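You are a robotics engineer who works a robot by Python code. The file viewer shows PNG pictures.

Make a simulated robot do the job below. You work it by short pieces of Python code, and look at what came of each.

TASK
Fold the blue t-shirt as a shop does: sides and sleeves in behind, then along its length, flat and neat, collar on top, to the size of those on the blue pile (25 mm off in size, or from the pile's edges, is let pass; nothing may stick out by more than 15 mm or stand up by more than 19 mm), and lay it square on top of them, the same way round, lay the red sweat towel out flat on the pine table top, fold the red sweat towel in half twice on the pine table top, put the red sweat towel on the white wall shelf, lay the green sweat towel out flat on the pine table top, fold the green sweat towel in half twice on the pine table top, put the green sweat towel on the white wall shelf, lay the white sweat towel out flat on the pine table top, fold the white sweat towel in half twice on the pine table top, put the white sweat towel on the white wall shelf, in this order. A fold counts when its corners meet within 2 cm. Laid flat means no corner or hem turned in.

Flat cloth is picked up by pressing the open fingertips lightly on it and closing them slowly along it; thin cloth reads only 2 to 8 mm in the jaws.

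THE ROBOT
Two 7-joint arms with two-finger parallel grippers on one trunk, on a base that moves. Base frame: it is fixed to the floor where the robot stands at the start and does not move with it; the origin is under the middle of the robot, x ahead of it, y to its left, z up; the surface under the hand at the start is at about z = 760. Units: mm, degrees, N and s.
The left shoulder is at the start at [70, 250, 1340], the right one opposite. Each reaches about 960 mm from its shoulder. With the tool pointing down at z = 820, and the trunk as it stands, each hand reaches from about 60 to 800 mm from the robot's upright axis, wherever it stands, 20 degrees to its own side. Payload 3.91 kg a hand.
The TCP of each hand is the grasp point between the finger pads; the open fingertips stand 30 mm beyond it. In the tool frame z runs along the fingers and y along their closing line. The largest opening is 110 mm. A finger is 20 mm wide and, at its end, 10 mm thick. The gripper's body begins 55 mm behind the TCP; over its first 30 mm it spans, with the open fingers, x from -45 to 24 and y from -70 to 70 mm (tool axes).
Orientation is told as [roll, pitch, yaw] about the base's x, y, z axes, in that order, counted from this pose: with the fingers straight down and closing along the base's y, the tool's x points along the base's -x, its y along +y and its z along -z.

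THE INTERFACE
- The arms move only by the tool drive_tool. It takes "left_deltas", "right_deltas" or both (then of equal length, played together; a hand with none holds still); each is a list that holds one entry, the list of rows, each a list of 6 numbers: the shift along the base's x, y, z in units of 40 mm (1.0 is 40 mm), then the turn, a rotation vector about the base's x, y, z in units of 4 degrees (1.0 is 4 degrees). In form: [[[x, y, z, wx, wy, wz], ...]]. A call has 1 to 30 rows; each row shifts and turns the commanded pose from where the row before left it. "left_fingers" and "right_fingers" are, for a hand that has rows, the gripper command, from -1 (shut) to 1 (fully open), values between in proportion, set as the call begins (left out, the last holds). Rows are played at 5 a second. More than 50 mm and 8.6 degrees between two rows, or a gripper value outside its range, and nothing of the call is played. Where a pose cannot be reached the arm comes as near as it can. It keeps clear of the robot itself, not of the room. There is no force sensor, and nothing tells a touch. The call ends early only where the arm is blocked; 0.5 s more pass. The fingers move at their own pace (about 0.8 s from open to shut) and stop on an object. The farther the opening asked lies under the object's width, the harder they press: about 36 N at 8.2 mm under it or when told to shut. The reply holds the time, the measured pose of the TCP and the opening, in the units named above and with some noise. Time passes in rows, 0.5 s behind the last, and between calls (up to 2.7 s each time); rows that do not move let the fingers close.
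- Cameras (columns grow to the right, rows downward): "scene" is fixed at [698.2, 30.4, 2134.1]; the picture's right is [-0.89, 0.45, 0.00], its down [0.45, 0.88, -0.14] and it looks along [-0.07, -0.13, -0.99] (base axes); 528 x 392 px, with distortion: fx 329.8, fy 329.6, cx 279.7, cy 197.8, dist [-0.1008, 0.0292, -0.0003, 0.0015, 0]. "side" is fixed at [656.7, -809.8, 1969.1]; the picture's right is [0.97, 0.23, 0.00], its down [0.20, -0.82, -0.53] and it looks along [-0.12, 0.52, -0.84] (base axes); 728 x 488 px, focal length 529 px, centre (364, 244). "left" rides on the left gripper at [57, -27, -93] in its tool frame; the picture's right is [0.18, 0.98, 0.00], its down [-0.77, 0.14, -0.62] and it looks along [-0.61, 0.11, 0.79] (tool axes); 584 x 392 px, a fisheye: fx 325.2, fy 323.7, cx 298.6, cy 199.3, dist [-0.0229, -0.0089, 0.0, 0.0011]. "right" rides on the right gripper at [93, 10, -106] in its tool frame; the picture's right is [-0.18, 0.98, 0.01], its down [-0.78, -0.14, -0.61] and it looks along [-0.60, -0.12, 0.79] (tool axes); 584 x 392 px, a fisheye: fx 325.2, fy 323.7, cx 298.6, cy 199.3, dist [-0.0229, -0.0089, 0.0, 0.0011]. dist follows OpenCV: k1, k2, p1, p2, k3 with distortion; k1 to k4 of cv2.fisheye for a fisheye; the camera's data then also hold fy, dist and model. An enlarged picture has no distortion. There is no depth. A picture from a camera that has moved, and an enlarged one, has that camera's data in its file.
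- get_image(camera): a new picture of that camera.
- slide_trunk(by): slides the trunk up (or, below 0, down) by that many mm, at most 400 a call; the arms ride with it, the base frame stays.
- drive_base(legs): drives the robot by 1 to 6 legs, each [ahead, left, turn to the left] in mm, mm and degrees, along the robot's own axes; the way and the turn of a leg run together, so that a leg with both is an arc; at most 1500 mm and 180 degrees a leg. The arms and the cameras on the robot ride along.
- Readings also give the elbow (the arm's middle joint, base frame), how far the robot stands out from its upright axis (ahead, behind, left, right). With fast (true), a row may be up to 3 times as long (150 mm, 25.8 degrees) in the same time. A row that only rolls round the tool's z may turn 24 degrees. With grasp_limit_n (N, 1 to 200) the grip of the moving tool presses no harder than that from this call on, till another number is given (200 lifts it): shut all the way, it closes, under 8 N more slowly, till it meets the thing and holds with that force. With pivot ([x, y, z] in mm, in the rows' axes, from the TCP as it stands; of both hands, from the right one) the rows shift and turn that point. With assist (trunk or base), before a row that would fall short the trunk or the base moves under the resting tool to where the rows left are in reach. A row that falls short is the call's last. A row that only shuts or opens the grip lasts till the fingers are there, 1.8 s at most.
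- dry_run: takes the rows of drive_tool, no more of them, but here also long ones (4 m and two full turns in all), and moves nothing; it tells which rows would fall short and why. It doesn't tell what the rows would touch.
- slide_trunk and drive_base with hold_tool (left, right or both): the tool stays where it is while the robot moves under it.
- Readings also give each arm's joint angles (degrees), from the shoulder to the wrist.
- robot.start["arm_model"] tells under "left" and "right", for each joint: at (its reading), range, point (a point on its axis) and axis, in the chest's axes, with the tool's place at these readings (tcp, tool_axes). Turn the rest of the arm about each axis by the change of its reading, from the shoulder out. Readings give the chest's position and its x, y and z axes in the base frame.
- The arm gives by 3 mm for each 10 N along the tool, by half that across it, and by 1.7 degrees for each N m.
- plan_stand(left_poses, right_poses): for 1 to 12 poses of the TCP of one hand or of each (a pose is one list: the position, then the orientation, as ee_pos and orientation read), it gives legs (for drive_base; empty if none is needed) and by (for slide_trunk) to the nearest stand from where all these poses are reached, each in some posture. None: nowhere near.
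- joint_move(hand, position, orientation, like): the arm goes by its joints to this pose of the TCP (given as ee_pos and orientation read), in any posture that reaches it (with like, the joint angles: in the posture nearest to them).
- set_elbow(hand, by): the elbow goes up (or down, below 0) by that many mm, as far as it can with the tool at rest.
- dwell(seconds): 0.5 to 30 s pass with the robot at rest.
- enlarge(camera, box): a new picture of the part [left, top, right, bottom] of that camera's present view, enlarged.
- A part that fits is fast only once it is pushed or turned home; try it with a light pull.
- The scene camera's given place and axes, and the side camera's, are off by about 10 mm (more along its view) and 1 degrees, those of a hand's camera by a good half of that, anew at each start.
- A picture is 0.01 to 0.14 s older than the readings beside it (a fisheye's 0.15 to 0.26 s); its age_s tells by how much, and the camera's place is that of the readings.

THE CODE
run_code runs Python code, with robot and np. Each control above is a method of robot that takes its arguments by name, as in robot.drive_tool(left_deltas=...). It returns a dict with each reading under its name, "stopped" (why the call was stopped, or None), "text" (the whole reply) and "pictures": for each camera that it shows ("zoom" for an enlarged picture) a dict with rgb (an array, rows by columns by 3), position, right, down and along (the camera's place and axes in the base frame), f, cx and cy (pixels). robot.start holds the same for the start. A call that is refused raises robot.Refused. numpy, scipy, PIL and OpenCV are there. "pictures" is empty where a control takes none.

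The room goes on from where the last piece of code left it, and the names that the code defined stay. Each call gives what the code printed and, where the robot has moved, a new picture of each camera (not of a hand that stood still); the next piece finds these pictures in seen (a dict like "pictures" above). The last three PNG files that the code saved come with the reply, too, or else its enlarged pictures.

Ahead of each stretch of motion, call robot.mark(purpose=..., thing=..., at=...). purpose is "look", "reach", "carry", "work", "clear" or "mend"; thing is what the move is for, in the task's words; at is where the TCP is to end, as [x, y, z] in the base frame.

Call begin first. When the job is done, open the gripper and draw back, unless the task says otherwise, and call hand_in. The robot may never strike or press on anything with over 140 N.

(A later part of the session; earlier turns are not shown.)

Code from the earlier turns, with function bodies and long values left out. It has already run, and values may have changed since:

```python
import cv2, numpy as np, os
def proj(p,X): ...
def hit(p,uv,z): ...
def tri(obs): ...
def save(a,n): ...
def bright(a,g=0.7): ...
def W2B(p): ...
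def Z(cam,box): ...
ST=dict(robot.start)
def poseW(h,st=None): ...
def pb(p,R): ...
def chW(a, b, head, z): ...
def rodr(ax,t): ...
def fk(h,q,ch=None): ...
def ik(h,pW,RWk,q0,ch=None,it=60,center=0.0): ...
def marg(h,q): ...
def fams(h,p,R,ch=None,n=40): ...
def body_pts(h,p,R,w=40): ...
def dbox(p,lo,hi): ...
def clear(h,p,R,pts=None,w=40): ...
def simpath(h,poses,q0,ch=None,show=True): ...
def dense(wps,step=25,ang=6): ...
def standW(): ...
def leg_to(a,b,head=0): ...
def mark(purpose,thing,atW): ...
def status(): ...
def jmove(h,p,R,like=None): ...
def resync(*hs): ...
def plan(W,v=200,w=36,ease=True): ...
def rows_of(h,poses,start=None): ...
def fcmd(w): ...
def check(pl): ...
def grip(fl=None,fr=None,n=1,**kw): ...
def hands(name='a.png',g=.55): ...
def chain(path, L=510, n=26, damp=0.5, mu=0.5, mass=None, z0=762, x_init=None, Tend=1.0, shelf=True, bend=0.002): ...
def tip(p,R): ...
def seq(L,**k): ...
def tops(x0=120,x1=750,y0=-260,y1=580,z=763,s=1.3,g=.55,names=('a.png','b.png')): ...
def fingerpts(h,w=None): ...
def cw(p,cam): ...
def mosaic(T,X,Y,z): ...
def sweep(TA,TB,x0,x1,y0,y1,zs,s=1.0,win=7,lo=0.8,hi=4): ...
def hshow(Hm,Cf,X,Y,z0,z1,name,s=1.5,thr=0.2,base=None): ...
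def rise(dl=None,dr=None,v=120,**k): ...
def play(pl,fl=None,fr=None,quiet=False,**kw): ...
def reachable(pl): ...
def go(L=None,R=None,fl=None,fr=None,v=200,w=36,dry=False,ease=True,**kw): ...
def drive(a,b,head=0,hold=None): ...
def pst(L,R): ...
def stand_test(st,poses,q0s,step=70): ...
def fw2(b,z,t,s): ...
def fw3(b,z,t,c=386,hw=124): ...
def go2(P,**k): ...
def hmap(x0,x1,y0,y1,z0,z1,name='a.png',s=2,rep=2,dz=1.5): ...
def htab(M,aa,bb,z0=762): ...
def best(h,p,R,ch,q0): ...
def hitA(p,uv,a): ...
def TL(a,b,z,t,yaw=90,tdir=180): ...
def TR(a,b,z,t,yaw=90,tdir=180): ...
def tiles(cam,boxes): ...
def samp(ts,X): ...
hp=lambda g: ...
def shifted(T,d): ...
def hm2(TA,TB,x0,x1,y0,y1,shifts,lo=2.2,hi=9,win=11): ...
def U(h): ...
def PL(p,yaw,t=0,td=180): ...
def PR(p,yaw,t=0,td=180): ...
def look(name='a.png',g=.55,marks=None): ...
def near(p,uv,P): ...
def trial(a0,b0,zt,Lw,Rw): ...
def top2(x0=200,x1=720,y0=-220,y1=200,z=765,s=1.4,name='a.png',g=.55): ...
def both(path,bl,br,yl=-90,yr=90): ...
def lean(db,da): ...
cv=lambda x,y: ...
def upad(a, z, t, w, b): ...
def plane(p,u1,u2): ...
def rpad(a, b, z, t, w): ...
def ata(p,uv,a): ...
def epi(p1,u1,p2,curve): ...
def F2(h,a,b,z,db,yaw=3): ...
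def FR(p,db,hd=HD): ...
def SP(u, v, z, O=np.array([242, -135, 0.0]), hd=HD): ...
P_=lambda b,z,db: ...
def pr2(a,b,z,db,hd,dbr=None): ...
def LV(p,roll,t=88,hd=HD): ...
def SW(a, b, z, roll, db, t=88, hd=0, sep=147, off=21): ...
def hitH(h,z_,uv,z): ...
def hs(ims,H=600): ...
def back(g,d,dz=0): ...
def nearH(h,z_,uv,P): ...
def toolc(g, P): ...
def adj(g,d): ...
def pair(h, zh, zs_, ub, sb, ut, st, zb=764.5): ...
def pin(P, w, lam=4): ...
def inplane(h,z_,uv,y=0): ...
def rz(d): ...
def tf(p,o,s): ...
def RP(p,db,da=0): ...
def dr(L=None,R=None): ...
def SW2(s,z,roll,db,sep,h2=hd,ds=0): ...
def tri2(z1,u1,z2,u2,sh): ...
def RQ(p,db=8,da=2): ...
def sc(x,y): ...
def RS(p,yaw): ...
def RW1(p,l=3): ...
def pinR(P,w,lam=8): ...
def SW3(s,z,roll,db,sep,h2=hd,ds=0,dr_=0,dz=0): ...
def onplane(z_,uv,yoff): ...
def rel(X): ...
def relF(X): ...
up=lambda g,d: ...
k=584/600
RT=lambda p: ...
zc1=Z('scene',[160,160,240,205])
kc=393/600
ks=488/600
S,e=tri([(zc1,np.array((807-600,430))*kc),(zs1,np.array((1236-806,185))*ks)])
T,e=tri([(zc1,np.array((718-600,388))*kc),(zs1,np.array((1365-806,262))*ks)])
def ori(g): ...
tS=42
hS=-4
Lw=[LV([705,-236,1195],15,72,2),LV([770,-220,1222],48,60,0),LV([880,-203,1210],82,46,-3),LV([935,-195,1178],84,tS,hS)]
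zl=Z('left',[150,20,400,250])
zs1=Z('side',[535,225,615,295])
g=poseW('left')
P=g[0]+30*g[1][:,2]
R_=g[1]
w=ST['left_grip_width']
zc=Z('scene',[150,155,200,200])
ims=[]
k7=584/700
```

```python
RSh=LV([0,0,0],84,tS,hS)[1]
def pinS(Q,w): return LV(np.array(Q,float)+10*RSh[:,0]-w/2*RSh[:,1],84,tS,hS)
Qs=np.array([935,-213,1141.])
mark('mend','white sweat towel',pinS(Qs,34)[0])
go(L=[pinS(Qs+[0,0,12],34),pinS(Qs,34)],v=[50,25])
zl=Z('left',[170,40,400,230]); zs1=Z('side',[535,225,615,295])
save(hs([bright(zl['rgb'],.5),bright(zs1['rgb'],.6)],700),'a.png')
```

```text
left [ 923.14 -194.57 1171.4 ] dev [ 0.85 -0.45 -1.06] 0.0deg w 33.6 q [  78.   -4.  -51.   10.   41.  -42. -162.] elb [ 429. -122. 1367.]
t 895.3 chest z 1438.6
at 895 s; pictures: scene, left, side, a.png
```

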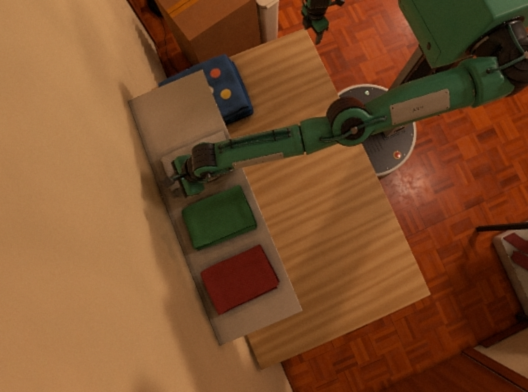

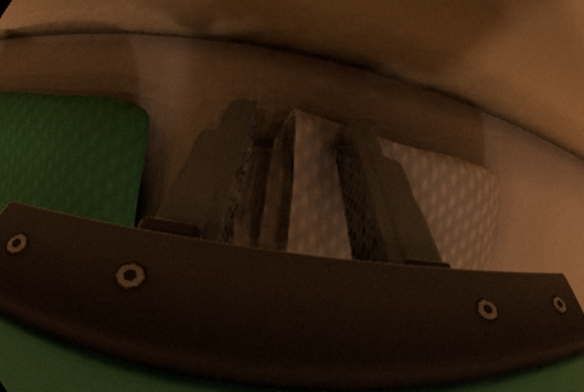

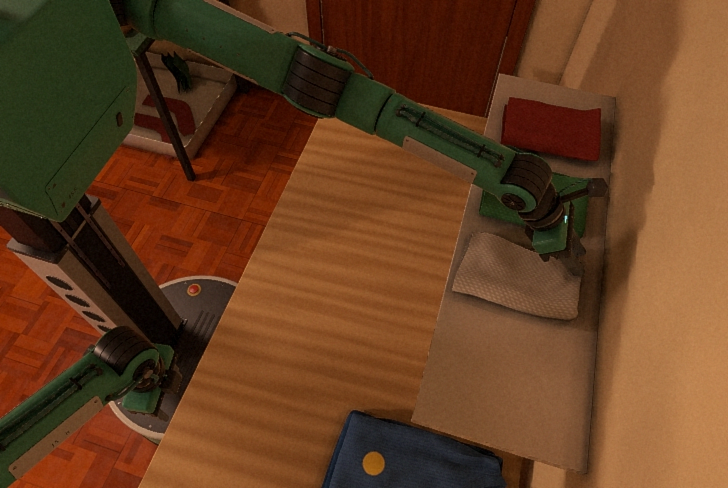

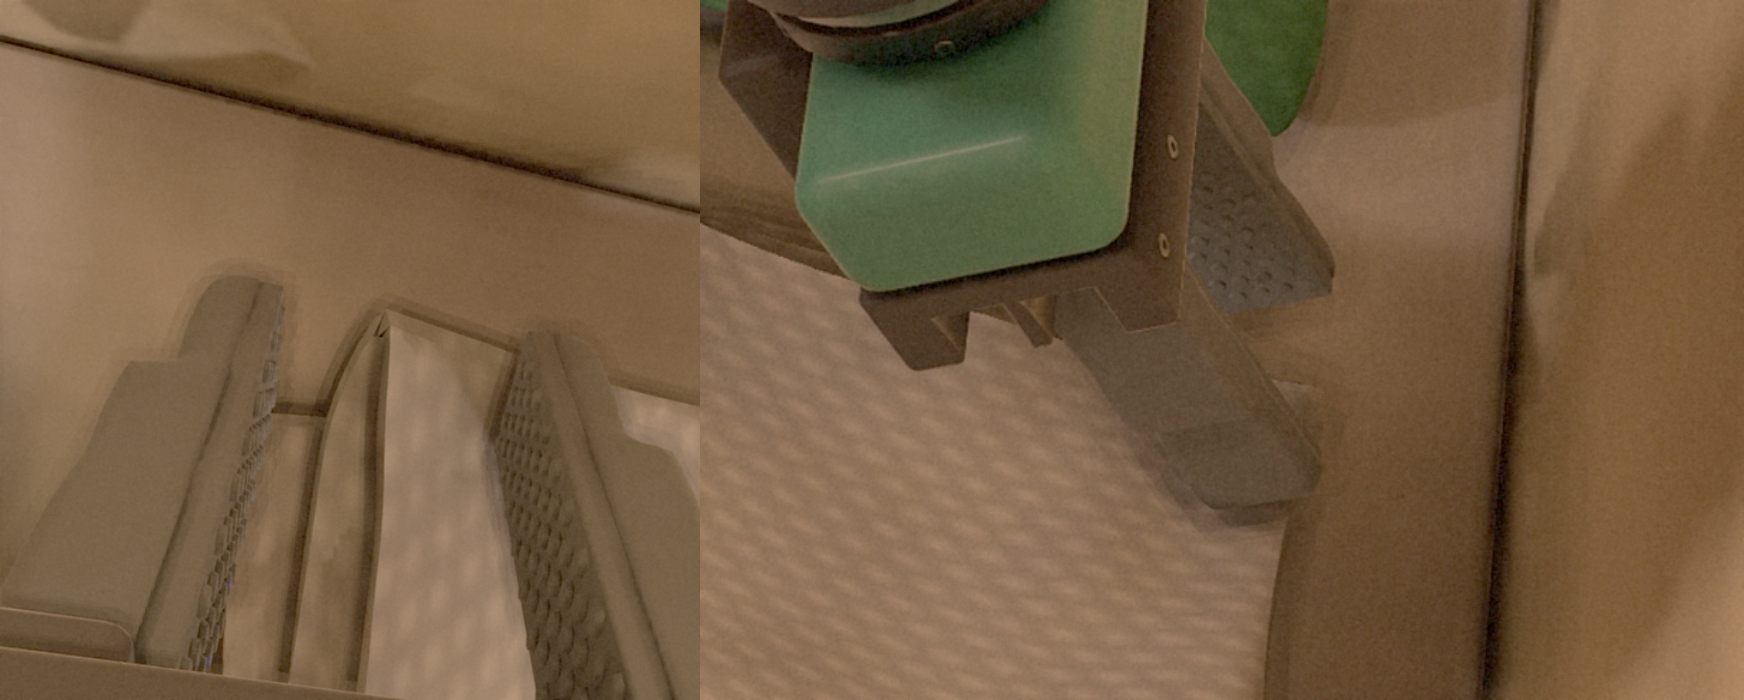

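```python
play({'left':[pinS(Qs,24),pinS(Qs,19)]},fl=19)
zl=Z('left',[170,40,400,230]); zs1=Z('side',[535,225,615,295])
save(hs([bright(zl['rgb'],.5),bright(zs1['rgb'],.6)],700),'a.png')
```

```text
left [ 921.75 -202.47 1172.1 ] dev [-0.59 -0.88 -0.88] 0.1deg w 19.5 q [  80.   -8.  -56.    2.   49.  -40. -166.] elb [ 428. -148. 1384.]
t 896.4 chest z 1438.2
at 896 s; pictures: scene, left, side, a.png
```

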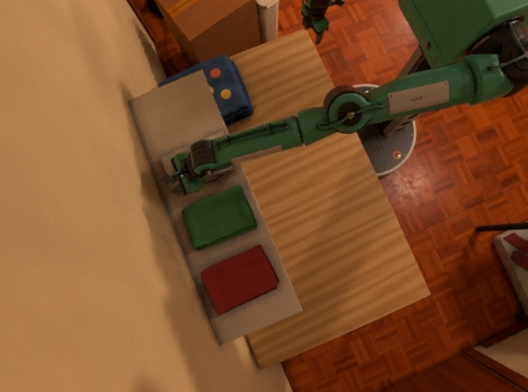

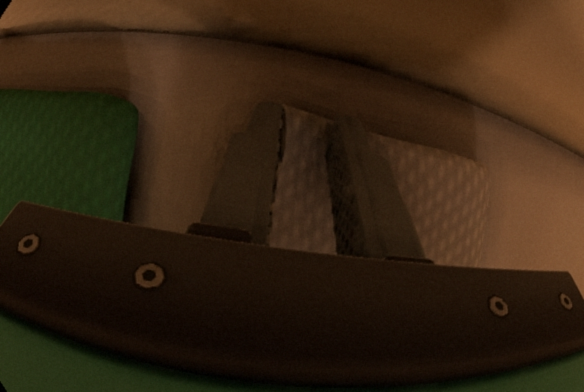

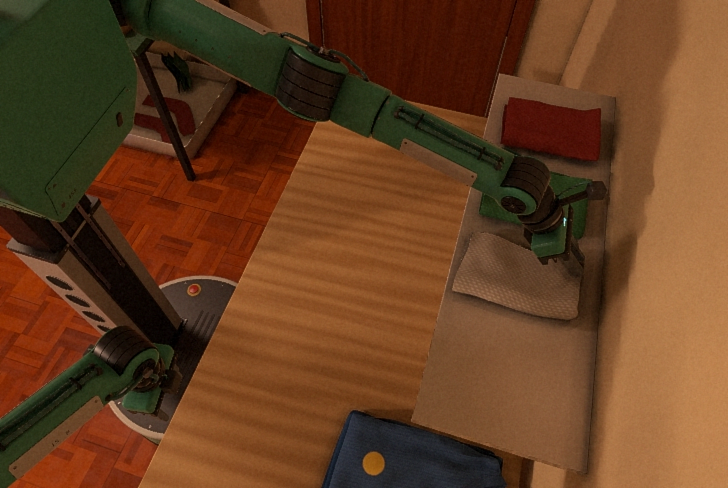

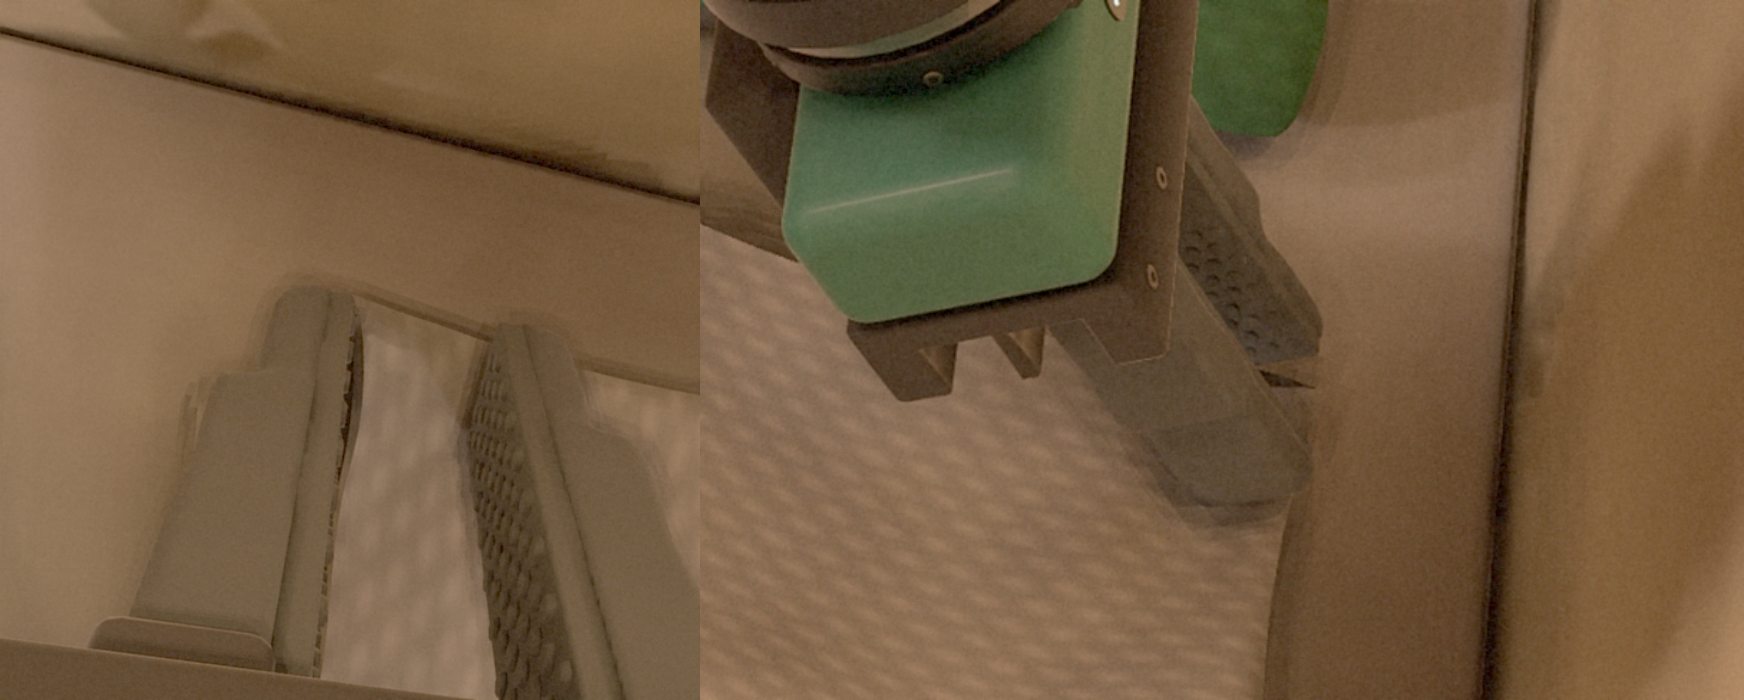

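```python
Q2=Qs+[-2.5,2,-0.5]
play({'left':[pinS(Q2,12),pinS(Q2,10)]},fl=10)
zl=Z('left',[170,40,400,230]); zs1=Z('side',[555,245,605,285])
save(hs([bright(zl['rgb'],.45),bright(zs1['rgb'],.5)],700),'a.png')
```

```text
left [ 921.65 -205.49 1172.  ] dev [ 1.77 -1.4  -0.8 ] 0.2deg w 10.2 q [  78.   -6.  -51.    9.   40.  -42. -161.] elb [ 429. -130. 1369.]
t 897.5 chest z 1440.3
at 898 s; pictures: scene, left, side, a.png
```

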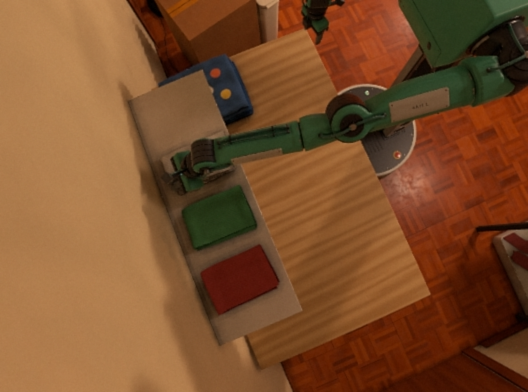

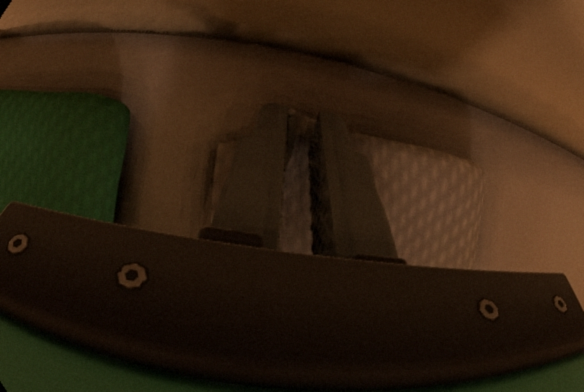

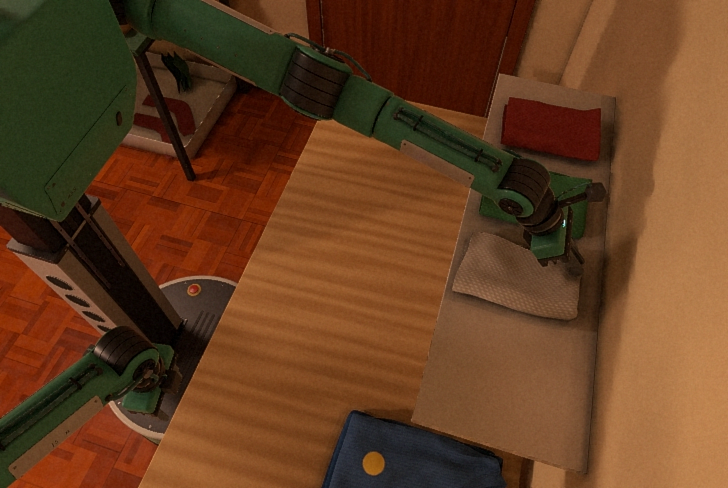

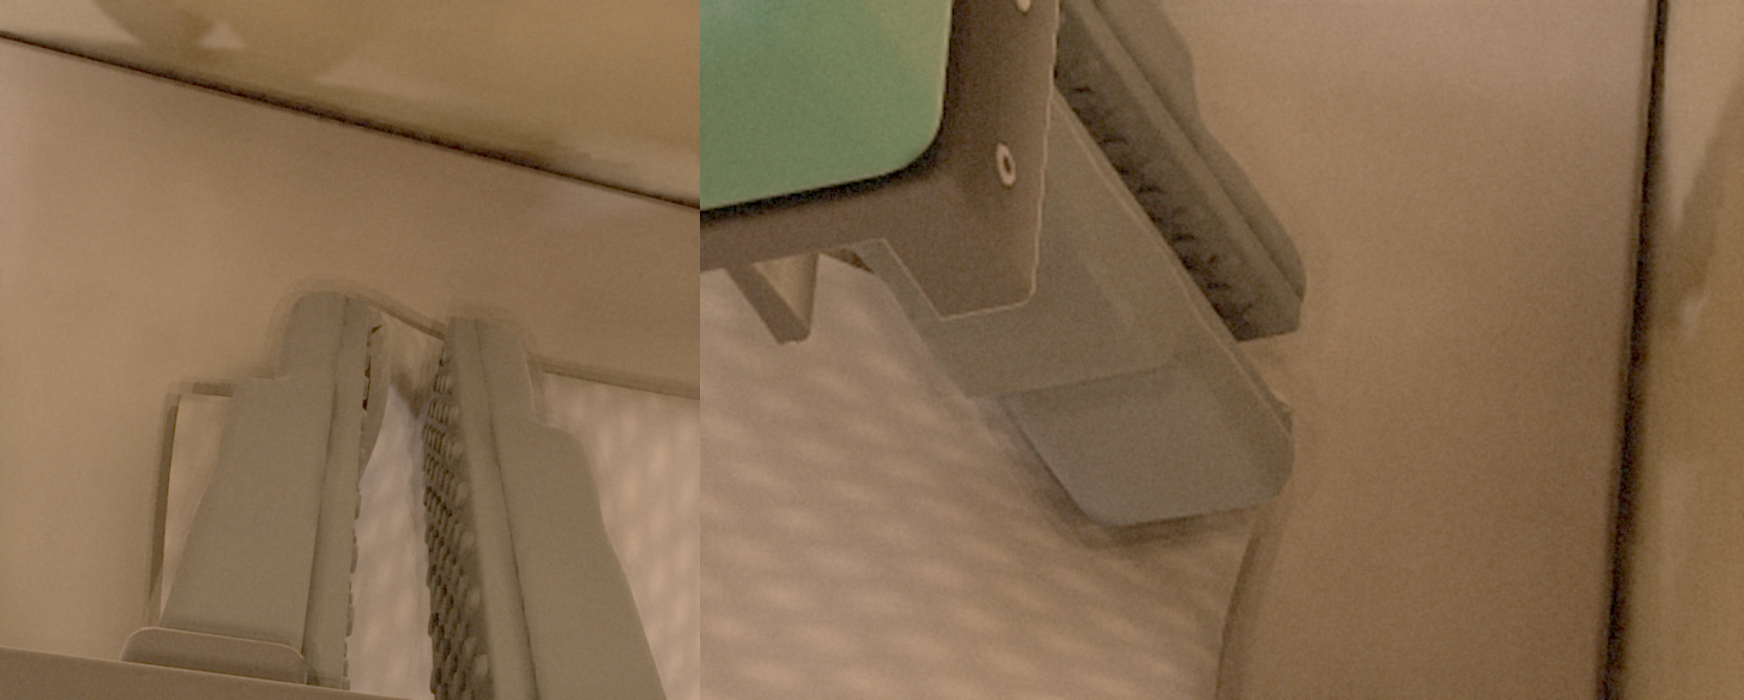

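```python
Q3=Qs+[-2.5,3.5,-0.5]
play({'left':[pinS(Q3,4),pinS(Q3,3)]},fl=0)
go(L=[pinS(Q3+[-3,3,14],3)],v=30)
zl=Z('left',[170,40,400,230]); zs1=Z('side',[555,240,605,285]); zc=Z('scene',[150,155,200,200])
save(hs([bright(zl['rgb'],.45),bright(zs1['rgb'],.5)],700),'a.png'); save(hs([bright(zc['rgb'],.55)],700),'b.png')
```

```text
left [ 921.3  -207.71 1172.7 ] dev [ 1.39 -1.64 -0.34] 0.2deg w 2.4 q [  79.   -7.  -50.    6.   41.  -41. -163.] elb [ 428. -140. 1377.]
t 898.2 chest z 1439.2
left [ 915.79 -203.27 1188.  ] dev [-1.12 -0.19  0.96] 0.2deg w 2.4 q [  76.    1.  -60.   23.   44.  -48. -153.] elb [ 430.  -87. 1354.]
t 900.1 chest z 1438.9
at 900 s; pictures: scene, left, side, a.png, b.png
```

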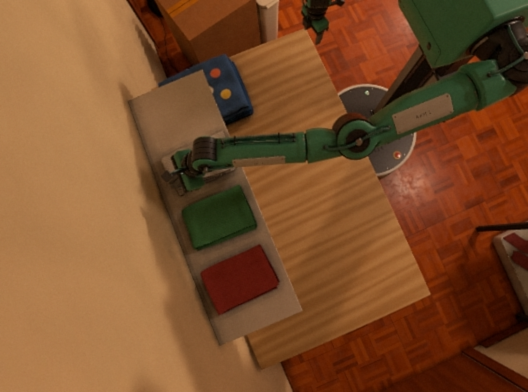

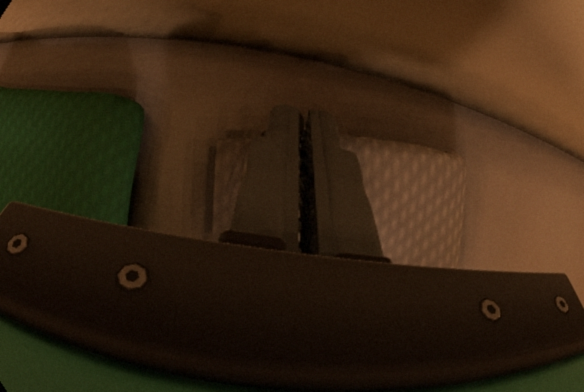

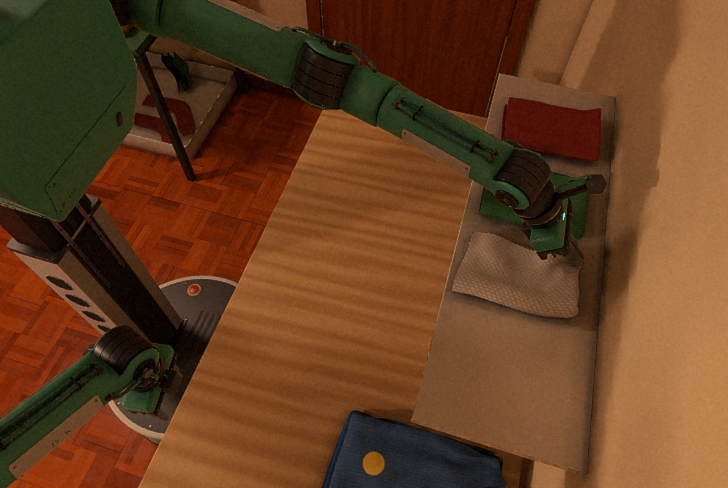

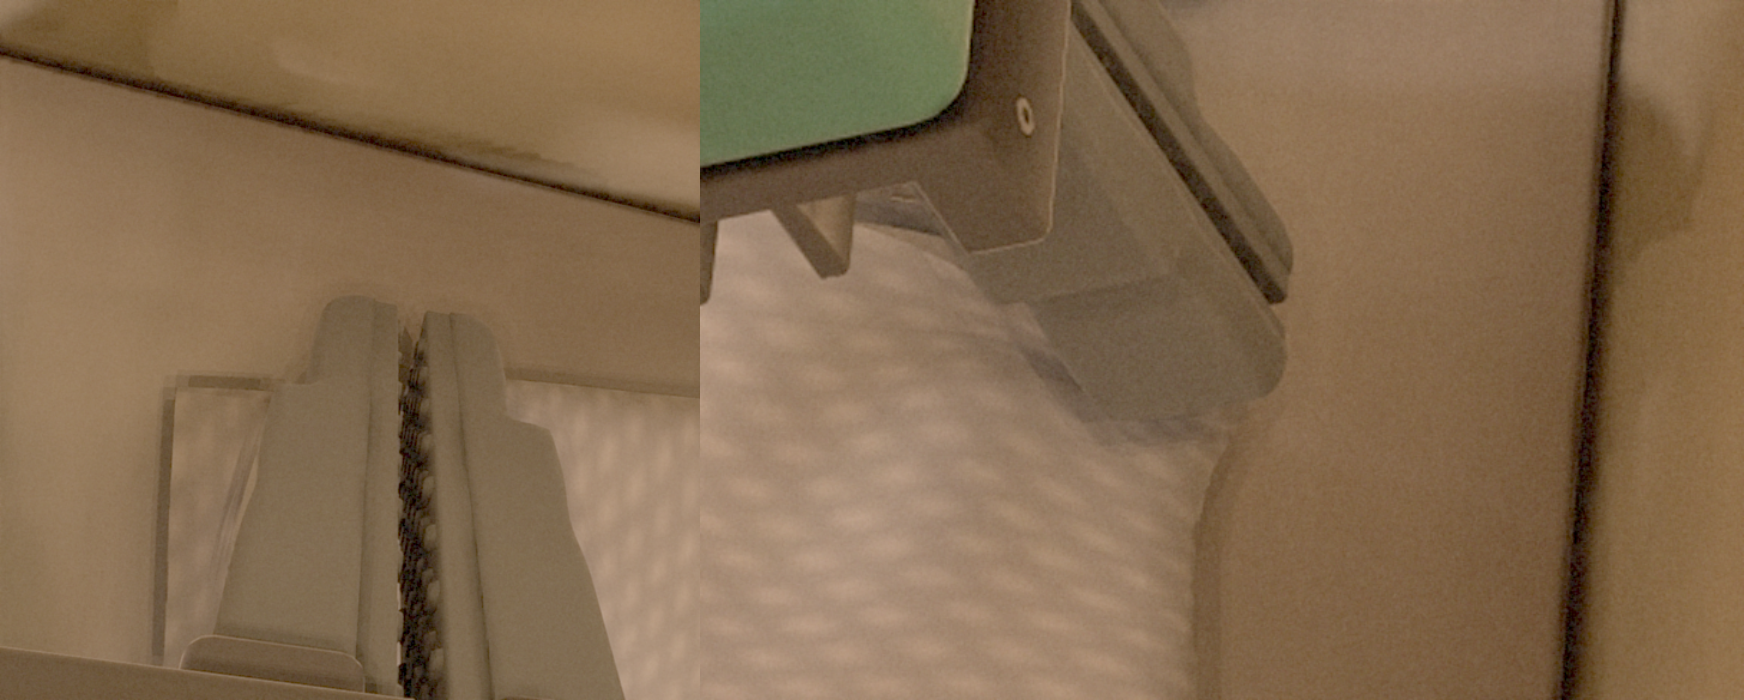

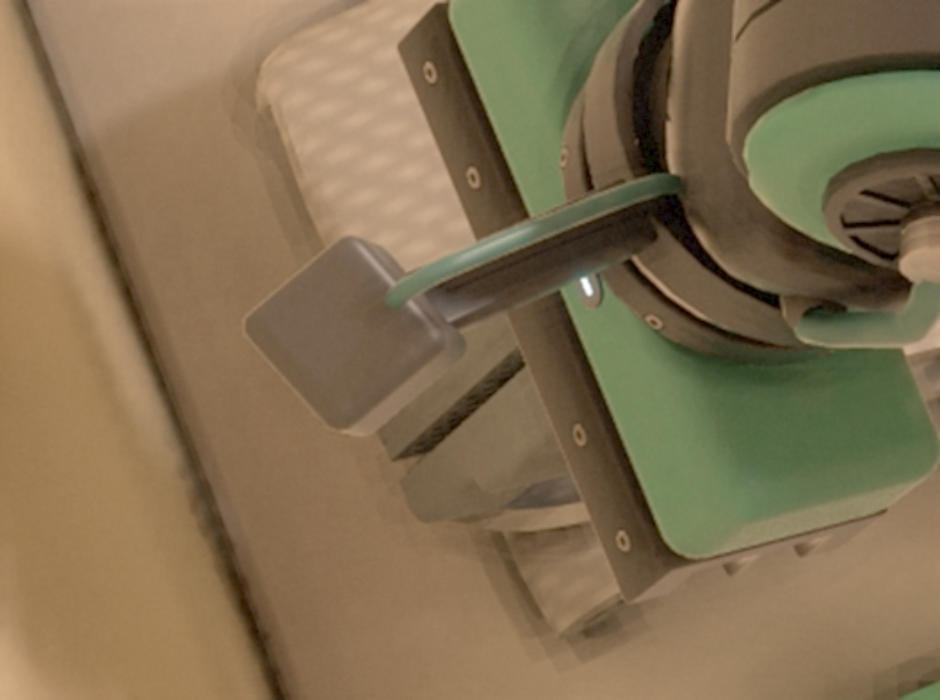

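```python
Q4=np.array([924.5,-195.5,1145.])
mark('mend','white sweat towel',pinS(Q4,3)[0])
go(L=[pinS(Q4+[1,-3,11],3),pinS(Q4,3)],v=25)
zl=Z('left',[170,40,400,230]); zs1=Z('side',[555,235,605,285])
save(hs([bright(zl['rgb'],.45),bright(zs1['rgb'],.5)],700),'a.png')
top2(700,1000,-360,-100,z=1130,s=2.4,name='b.png')
```

```text
left [ 910.72 -191.68 1178.4 ] dev [-1.19  0.4   0.86] 0.2deg w 2.4 q [  74.    3.  -60.   28.   43.  -49. -152.] elb [ 426.  -69. 1342.]
t 901.5 chest z 1438.9
at 902 s; pictures: scene, left, side, a.png, b.png
```

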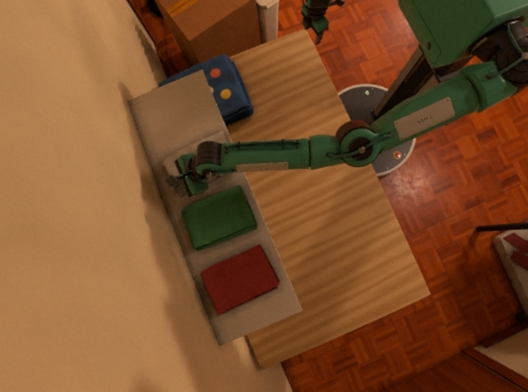

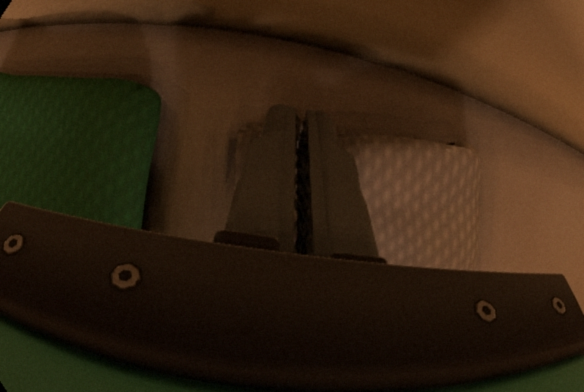

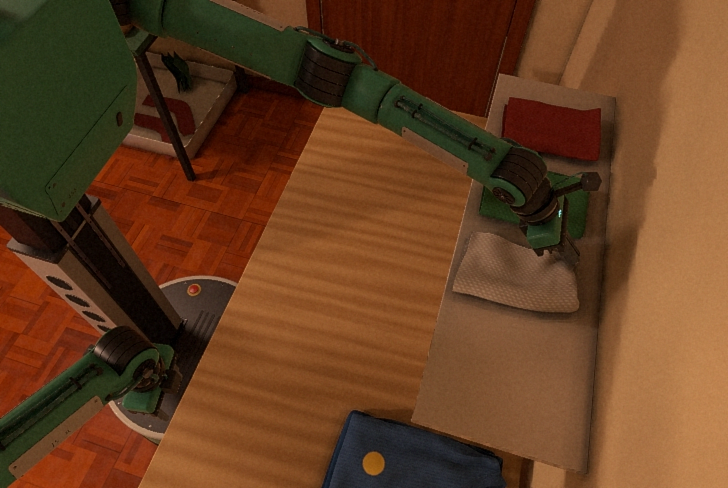

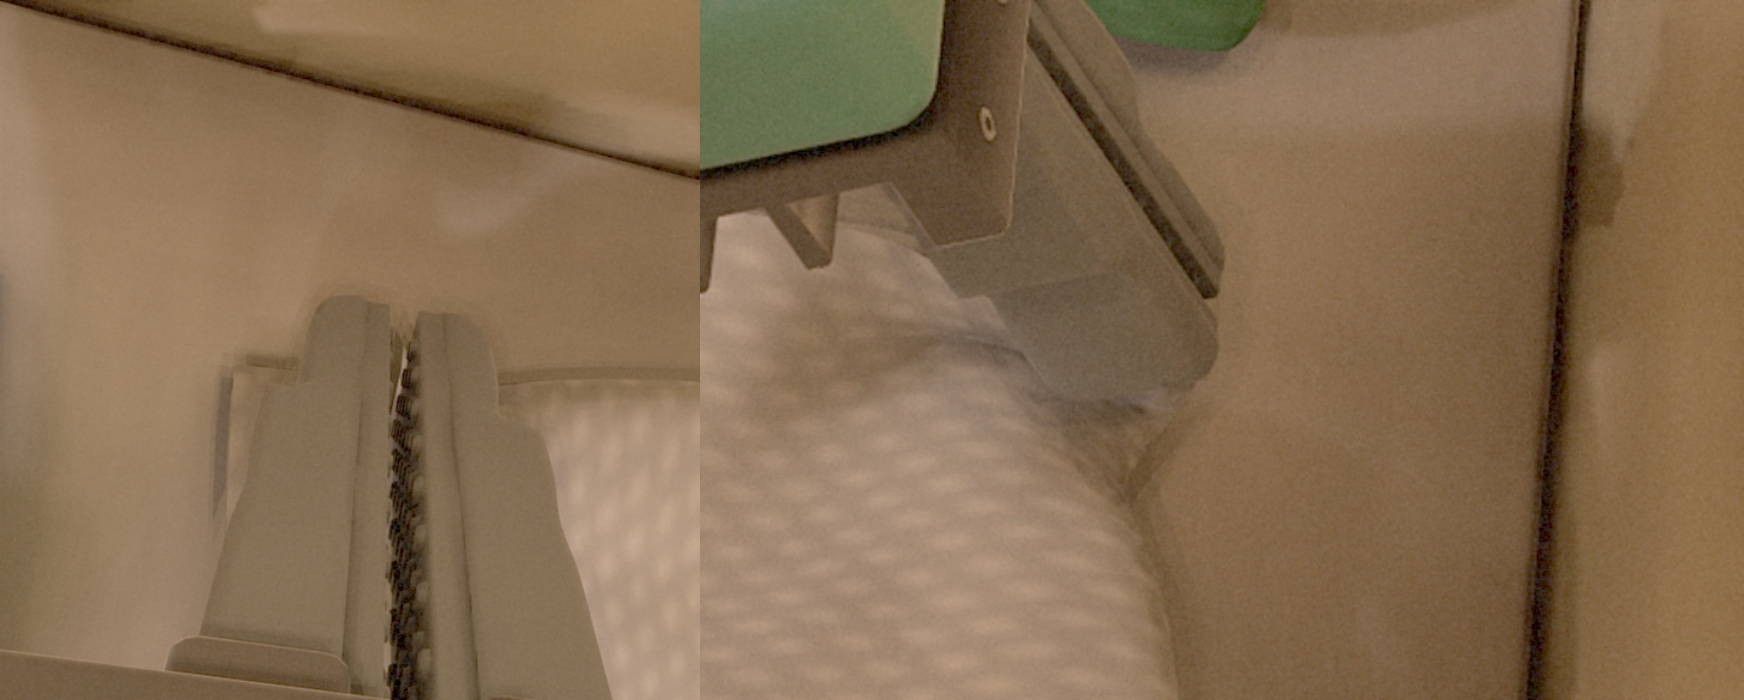

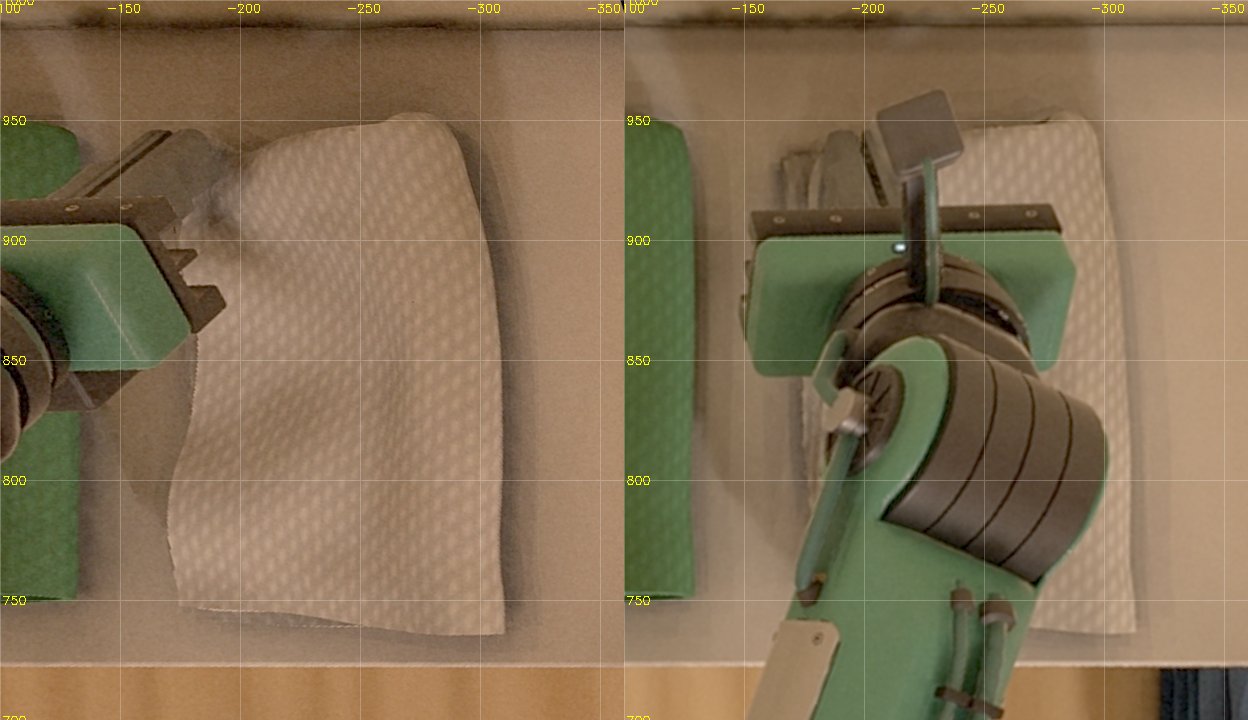

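```python
mark('clear','white sweat towel',pinS(Q4+[-8,0,38],26)[0])
play({'left':[pinS(Q4+[0,0,-1],16),pinS(Q4+[0,0,0],26),pinS(Q4+[0,0,7],26),pinS(Q4+[-3,0,20],26),pinS(Q4+[-8,0,38],26)]},fl=26)
zl=Z('left',[170,40,400,230]); zs1=Z('side',[555,235,605,285])
save(hs([bright(zl['rgb'],.45),bright(zs1['rgb'],.5)],700),'a.png')
top2(700,1000,-360,-100,z=1130,s=2.4,name='b.png')
```

```text
left [ 903.62 -179.82 1214.9 ] dev [-0.19  0.79  0.16] 0.3deg w 26.4 q [  75.    8.  -60.   36.   43.  -54. -150.] elb [ 427.  -38. 1346.]
t 903.7 chest z 1438.9
at 904 s; pictures: scene, left, side, a.png, b.png
```

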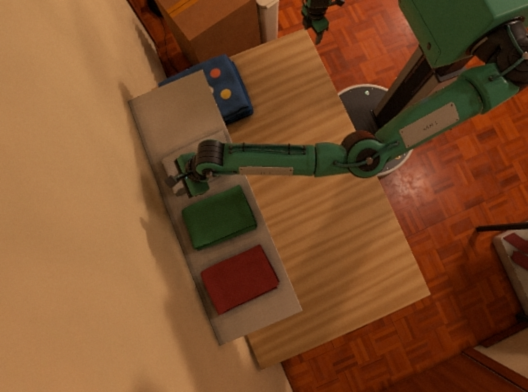

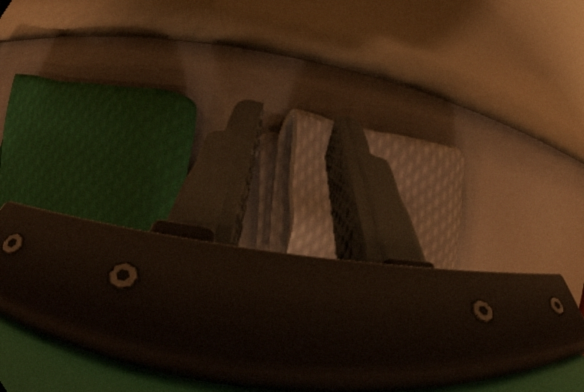

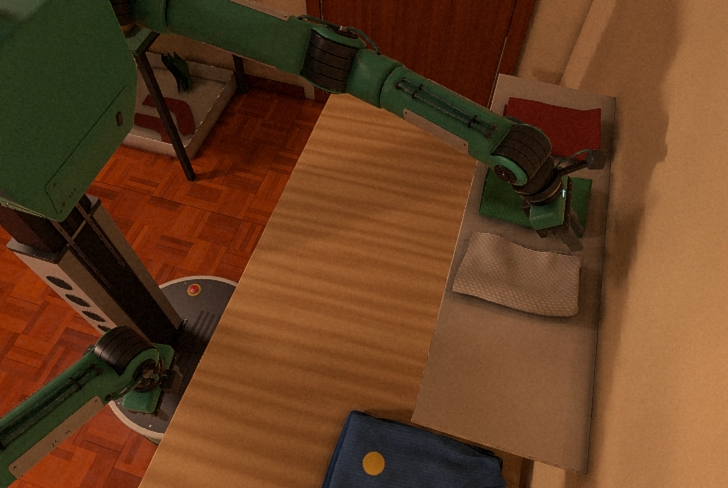

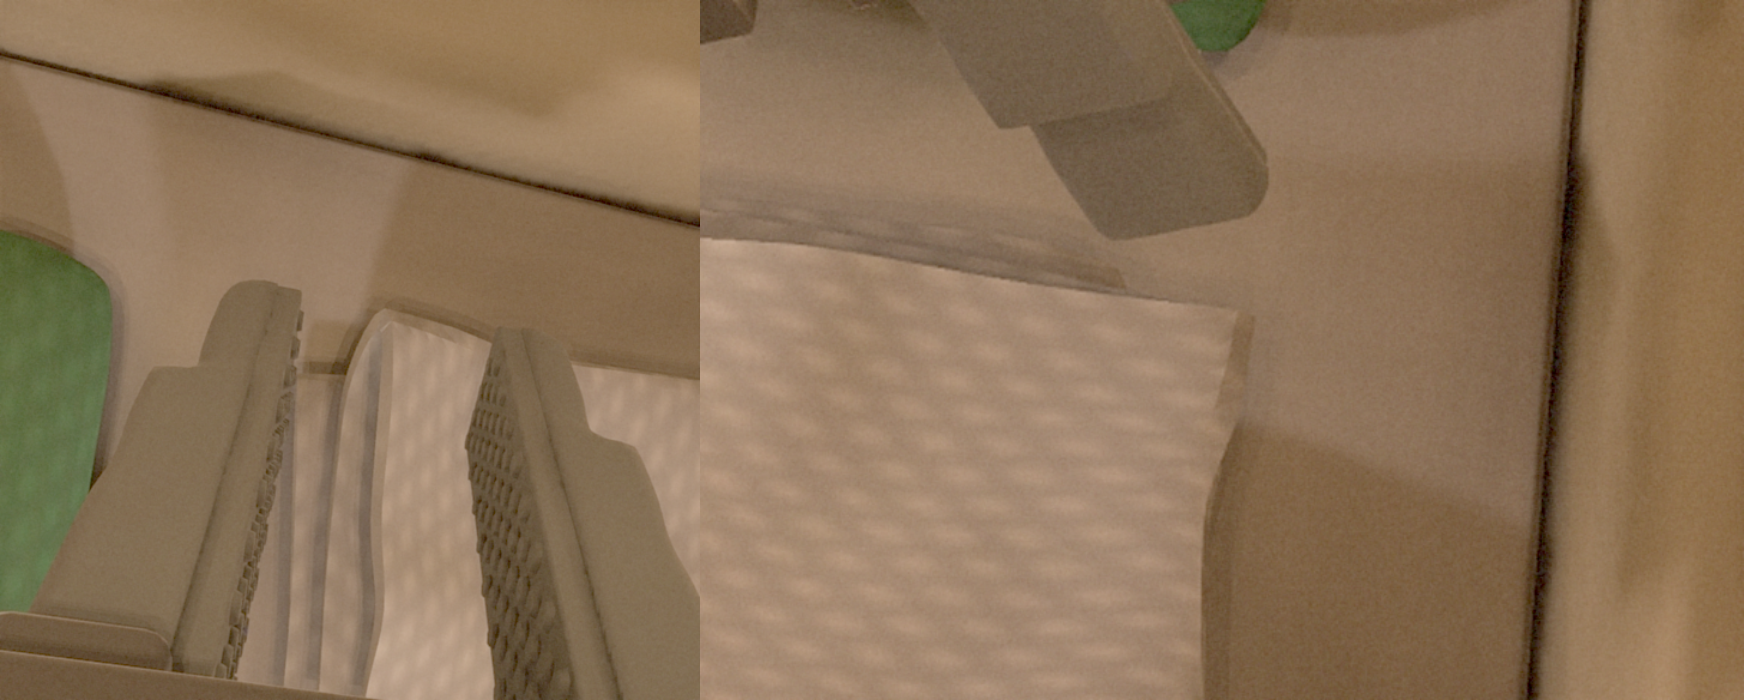

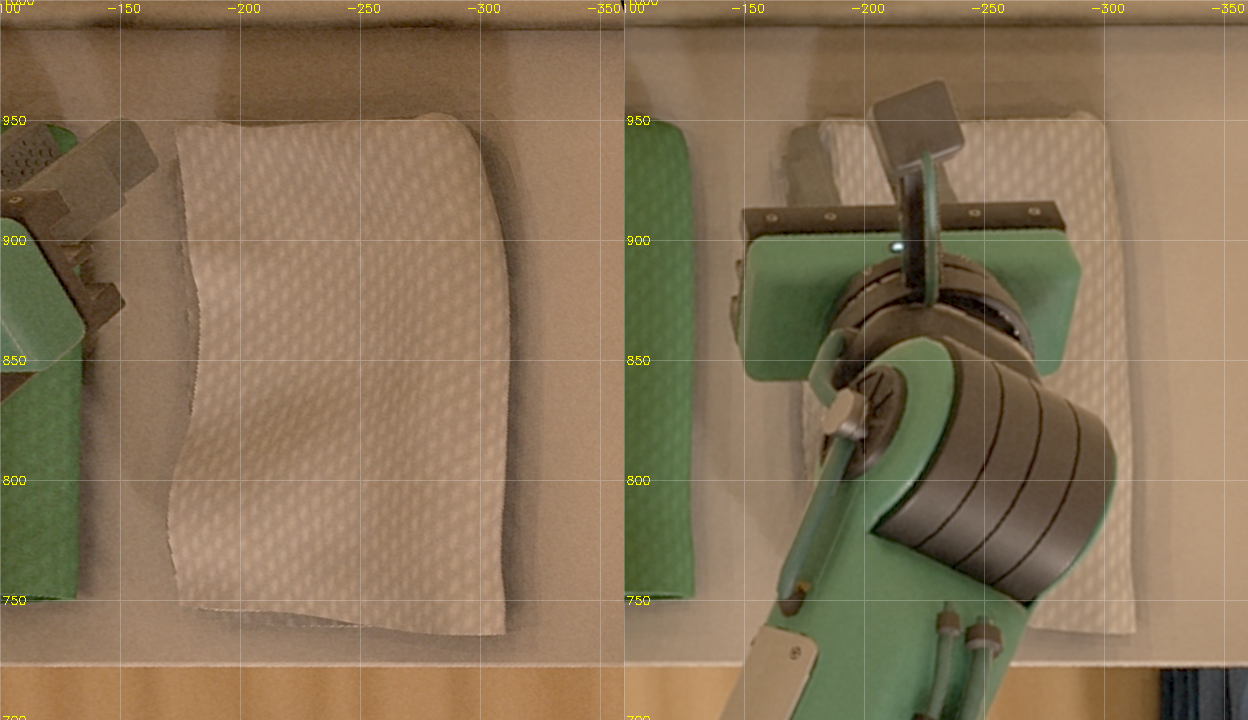

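```python
k7=584/700; ks7=488/700
T,e=tri([(zl,np.array((387,314))*k7),(zs1,np.array((1248-700,318))*ks7)]); print('upper (hand frame)',T,e)
for z in(1127,1129.5,1132): print('lower',z,hit(zs1,np.array((1112-700,268))*ks7,z),hit(zl,np.array((300,372))*k7,z))
zl2=Z('left',[230,90,320,180]); zs2=Z('side',[562,243,586,263])
save(hs([bright(zl2['rgb'],.45),bright(zs2['rgb'],.5)],700),'a.png')
```

```text
upper (hand frame) [ 945.91 -185.56 1148.02] [array([-0.6,  4.6]), array([6.1, 0.1])]
lower 1127 [ 933.   -168.48 1127.  ] [ 938.   -171.63 1127.  ]
lower 1129.5 [ 932.33 -170.26 1129.5 ] [ 937.34 -171.53 1129.5 ]
lower 1132 [ 931.67 -172.03 1132.  ] [ 936.69 -171.43 1132.  ]
at 904 s; pictures: a.png
```

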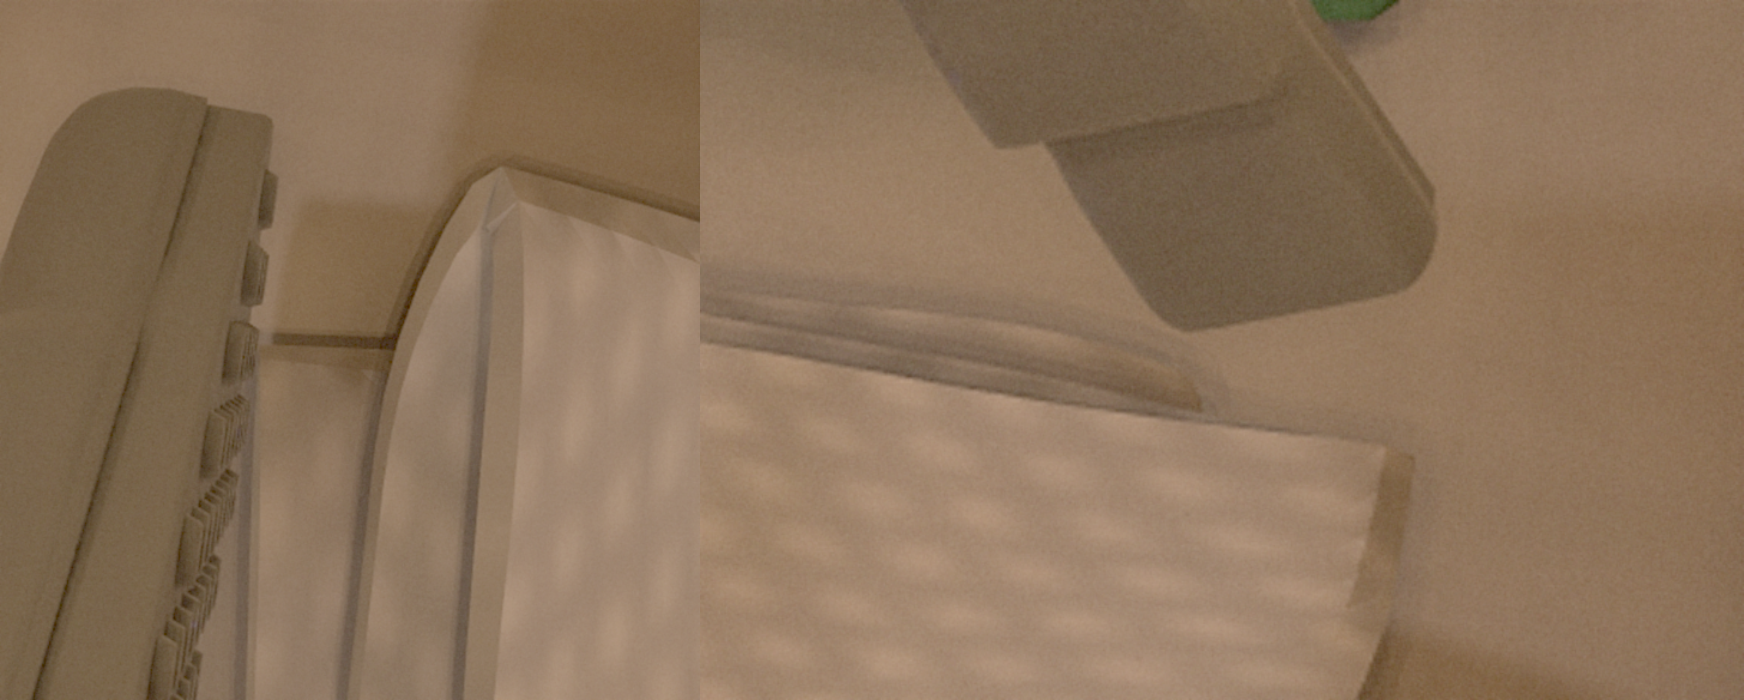

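```python
for n,u_,z in(('L2 edge',(293,470),1132),('L2 edge',(288,650),1132),('L3 edge',(337,450),1139),('L3 edge',(321,650),1138),('L4 edge',(382,450),1147)):
    print(n,hit(zl,np.array(u_)*k7,z))
R9=LV([0,0,0],90,46,0)[1]
def low(Q): return LV(np.array(Q,float)+10*R9[:,0],90,46,0)
Qb=np.array([920,-167.5,1130.5])
print(dr([low(Qb+[0,0,20]),low(Qb),low(Qb+[16,-1,0]),low(Qb+[12,0,30])]))
mark('mend','white sweat towel',low(Qb)[0])
go(L=[low(Qb+[0,1,22]),low(Qb+[0,0,8])],fl=0,v=[45,25])
zl=Z('left',[170,40,400,230]); zs1=Z('side',[555,235,605,285])
save(hs([bright(zl['rgb'],.45),bright(zs1['rgb'],.5)],700),'a.png')
```

```text
L2 edge [ 916.16 -173.16 1132.  ]
L2 edge [ 879.31 -177.86 1132.  ]
L3 edge [ 920.67 -180.85 1139.  ]
L3 edge [ 880.57 -183.89 1138.  ]
L4 edge [ 920.82 -188.68 1147.  ]
(4, 'every row is in reach')
left [ 905.58 -166.96 1170.6 ] dev [0.21 0.54 0.37] 0.3deg w 0.0 q [  72.    9.  -62.   37.   36.  -48. -147.] elb [ 419.  -32. 1322.]
t 905.6 chest z 1438.9
at 906 s; pictures: scene, left, side, a.png
```

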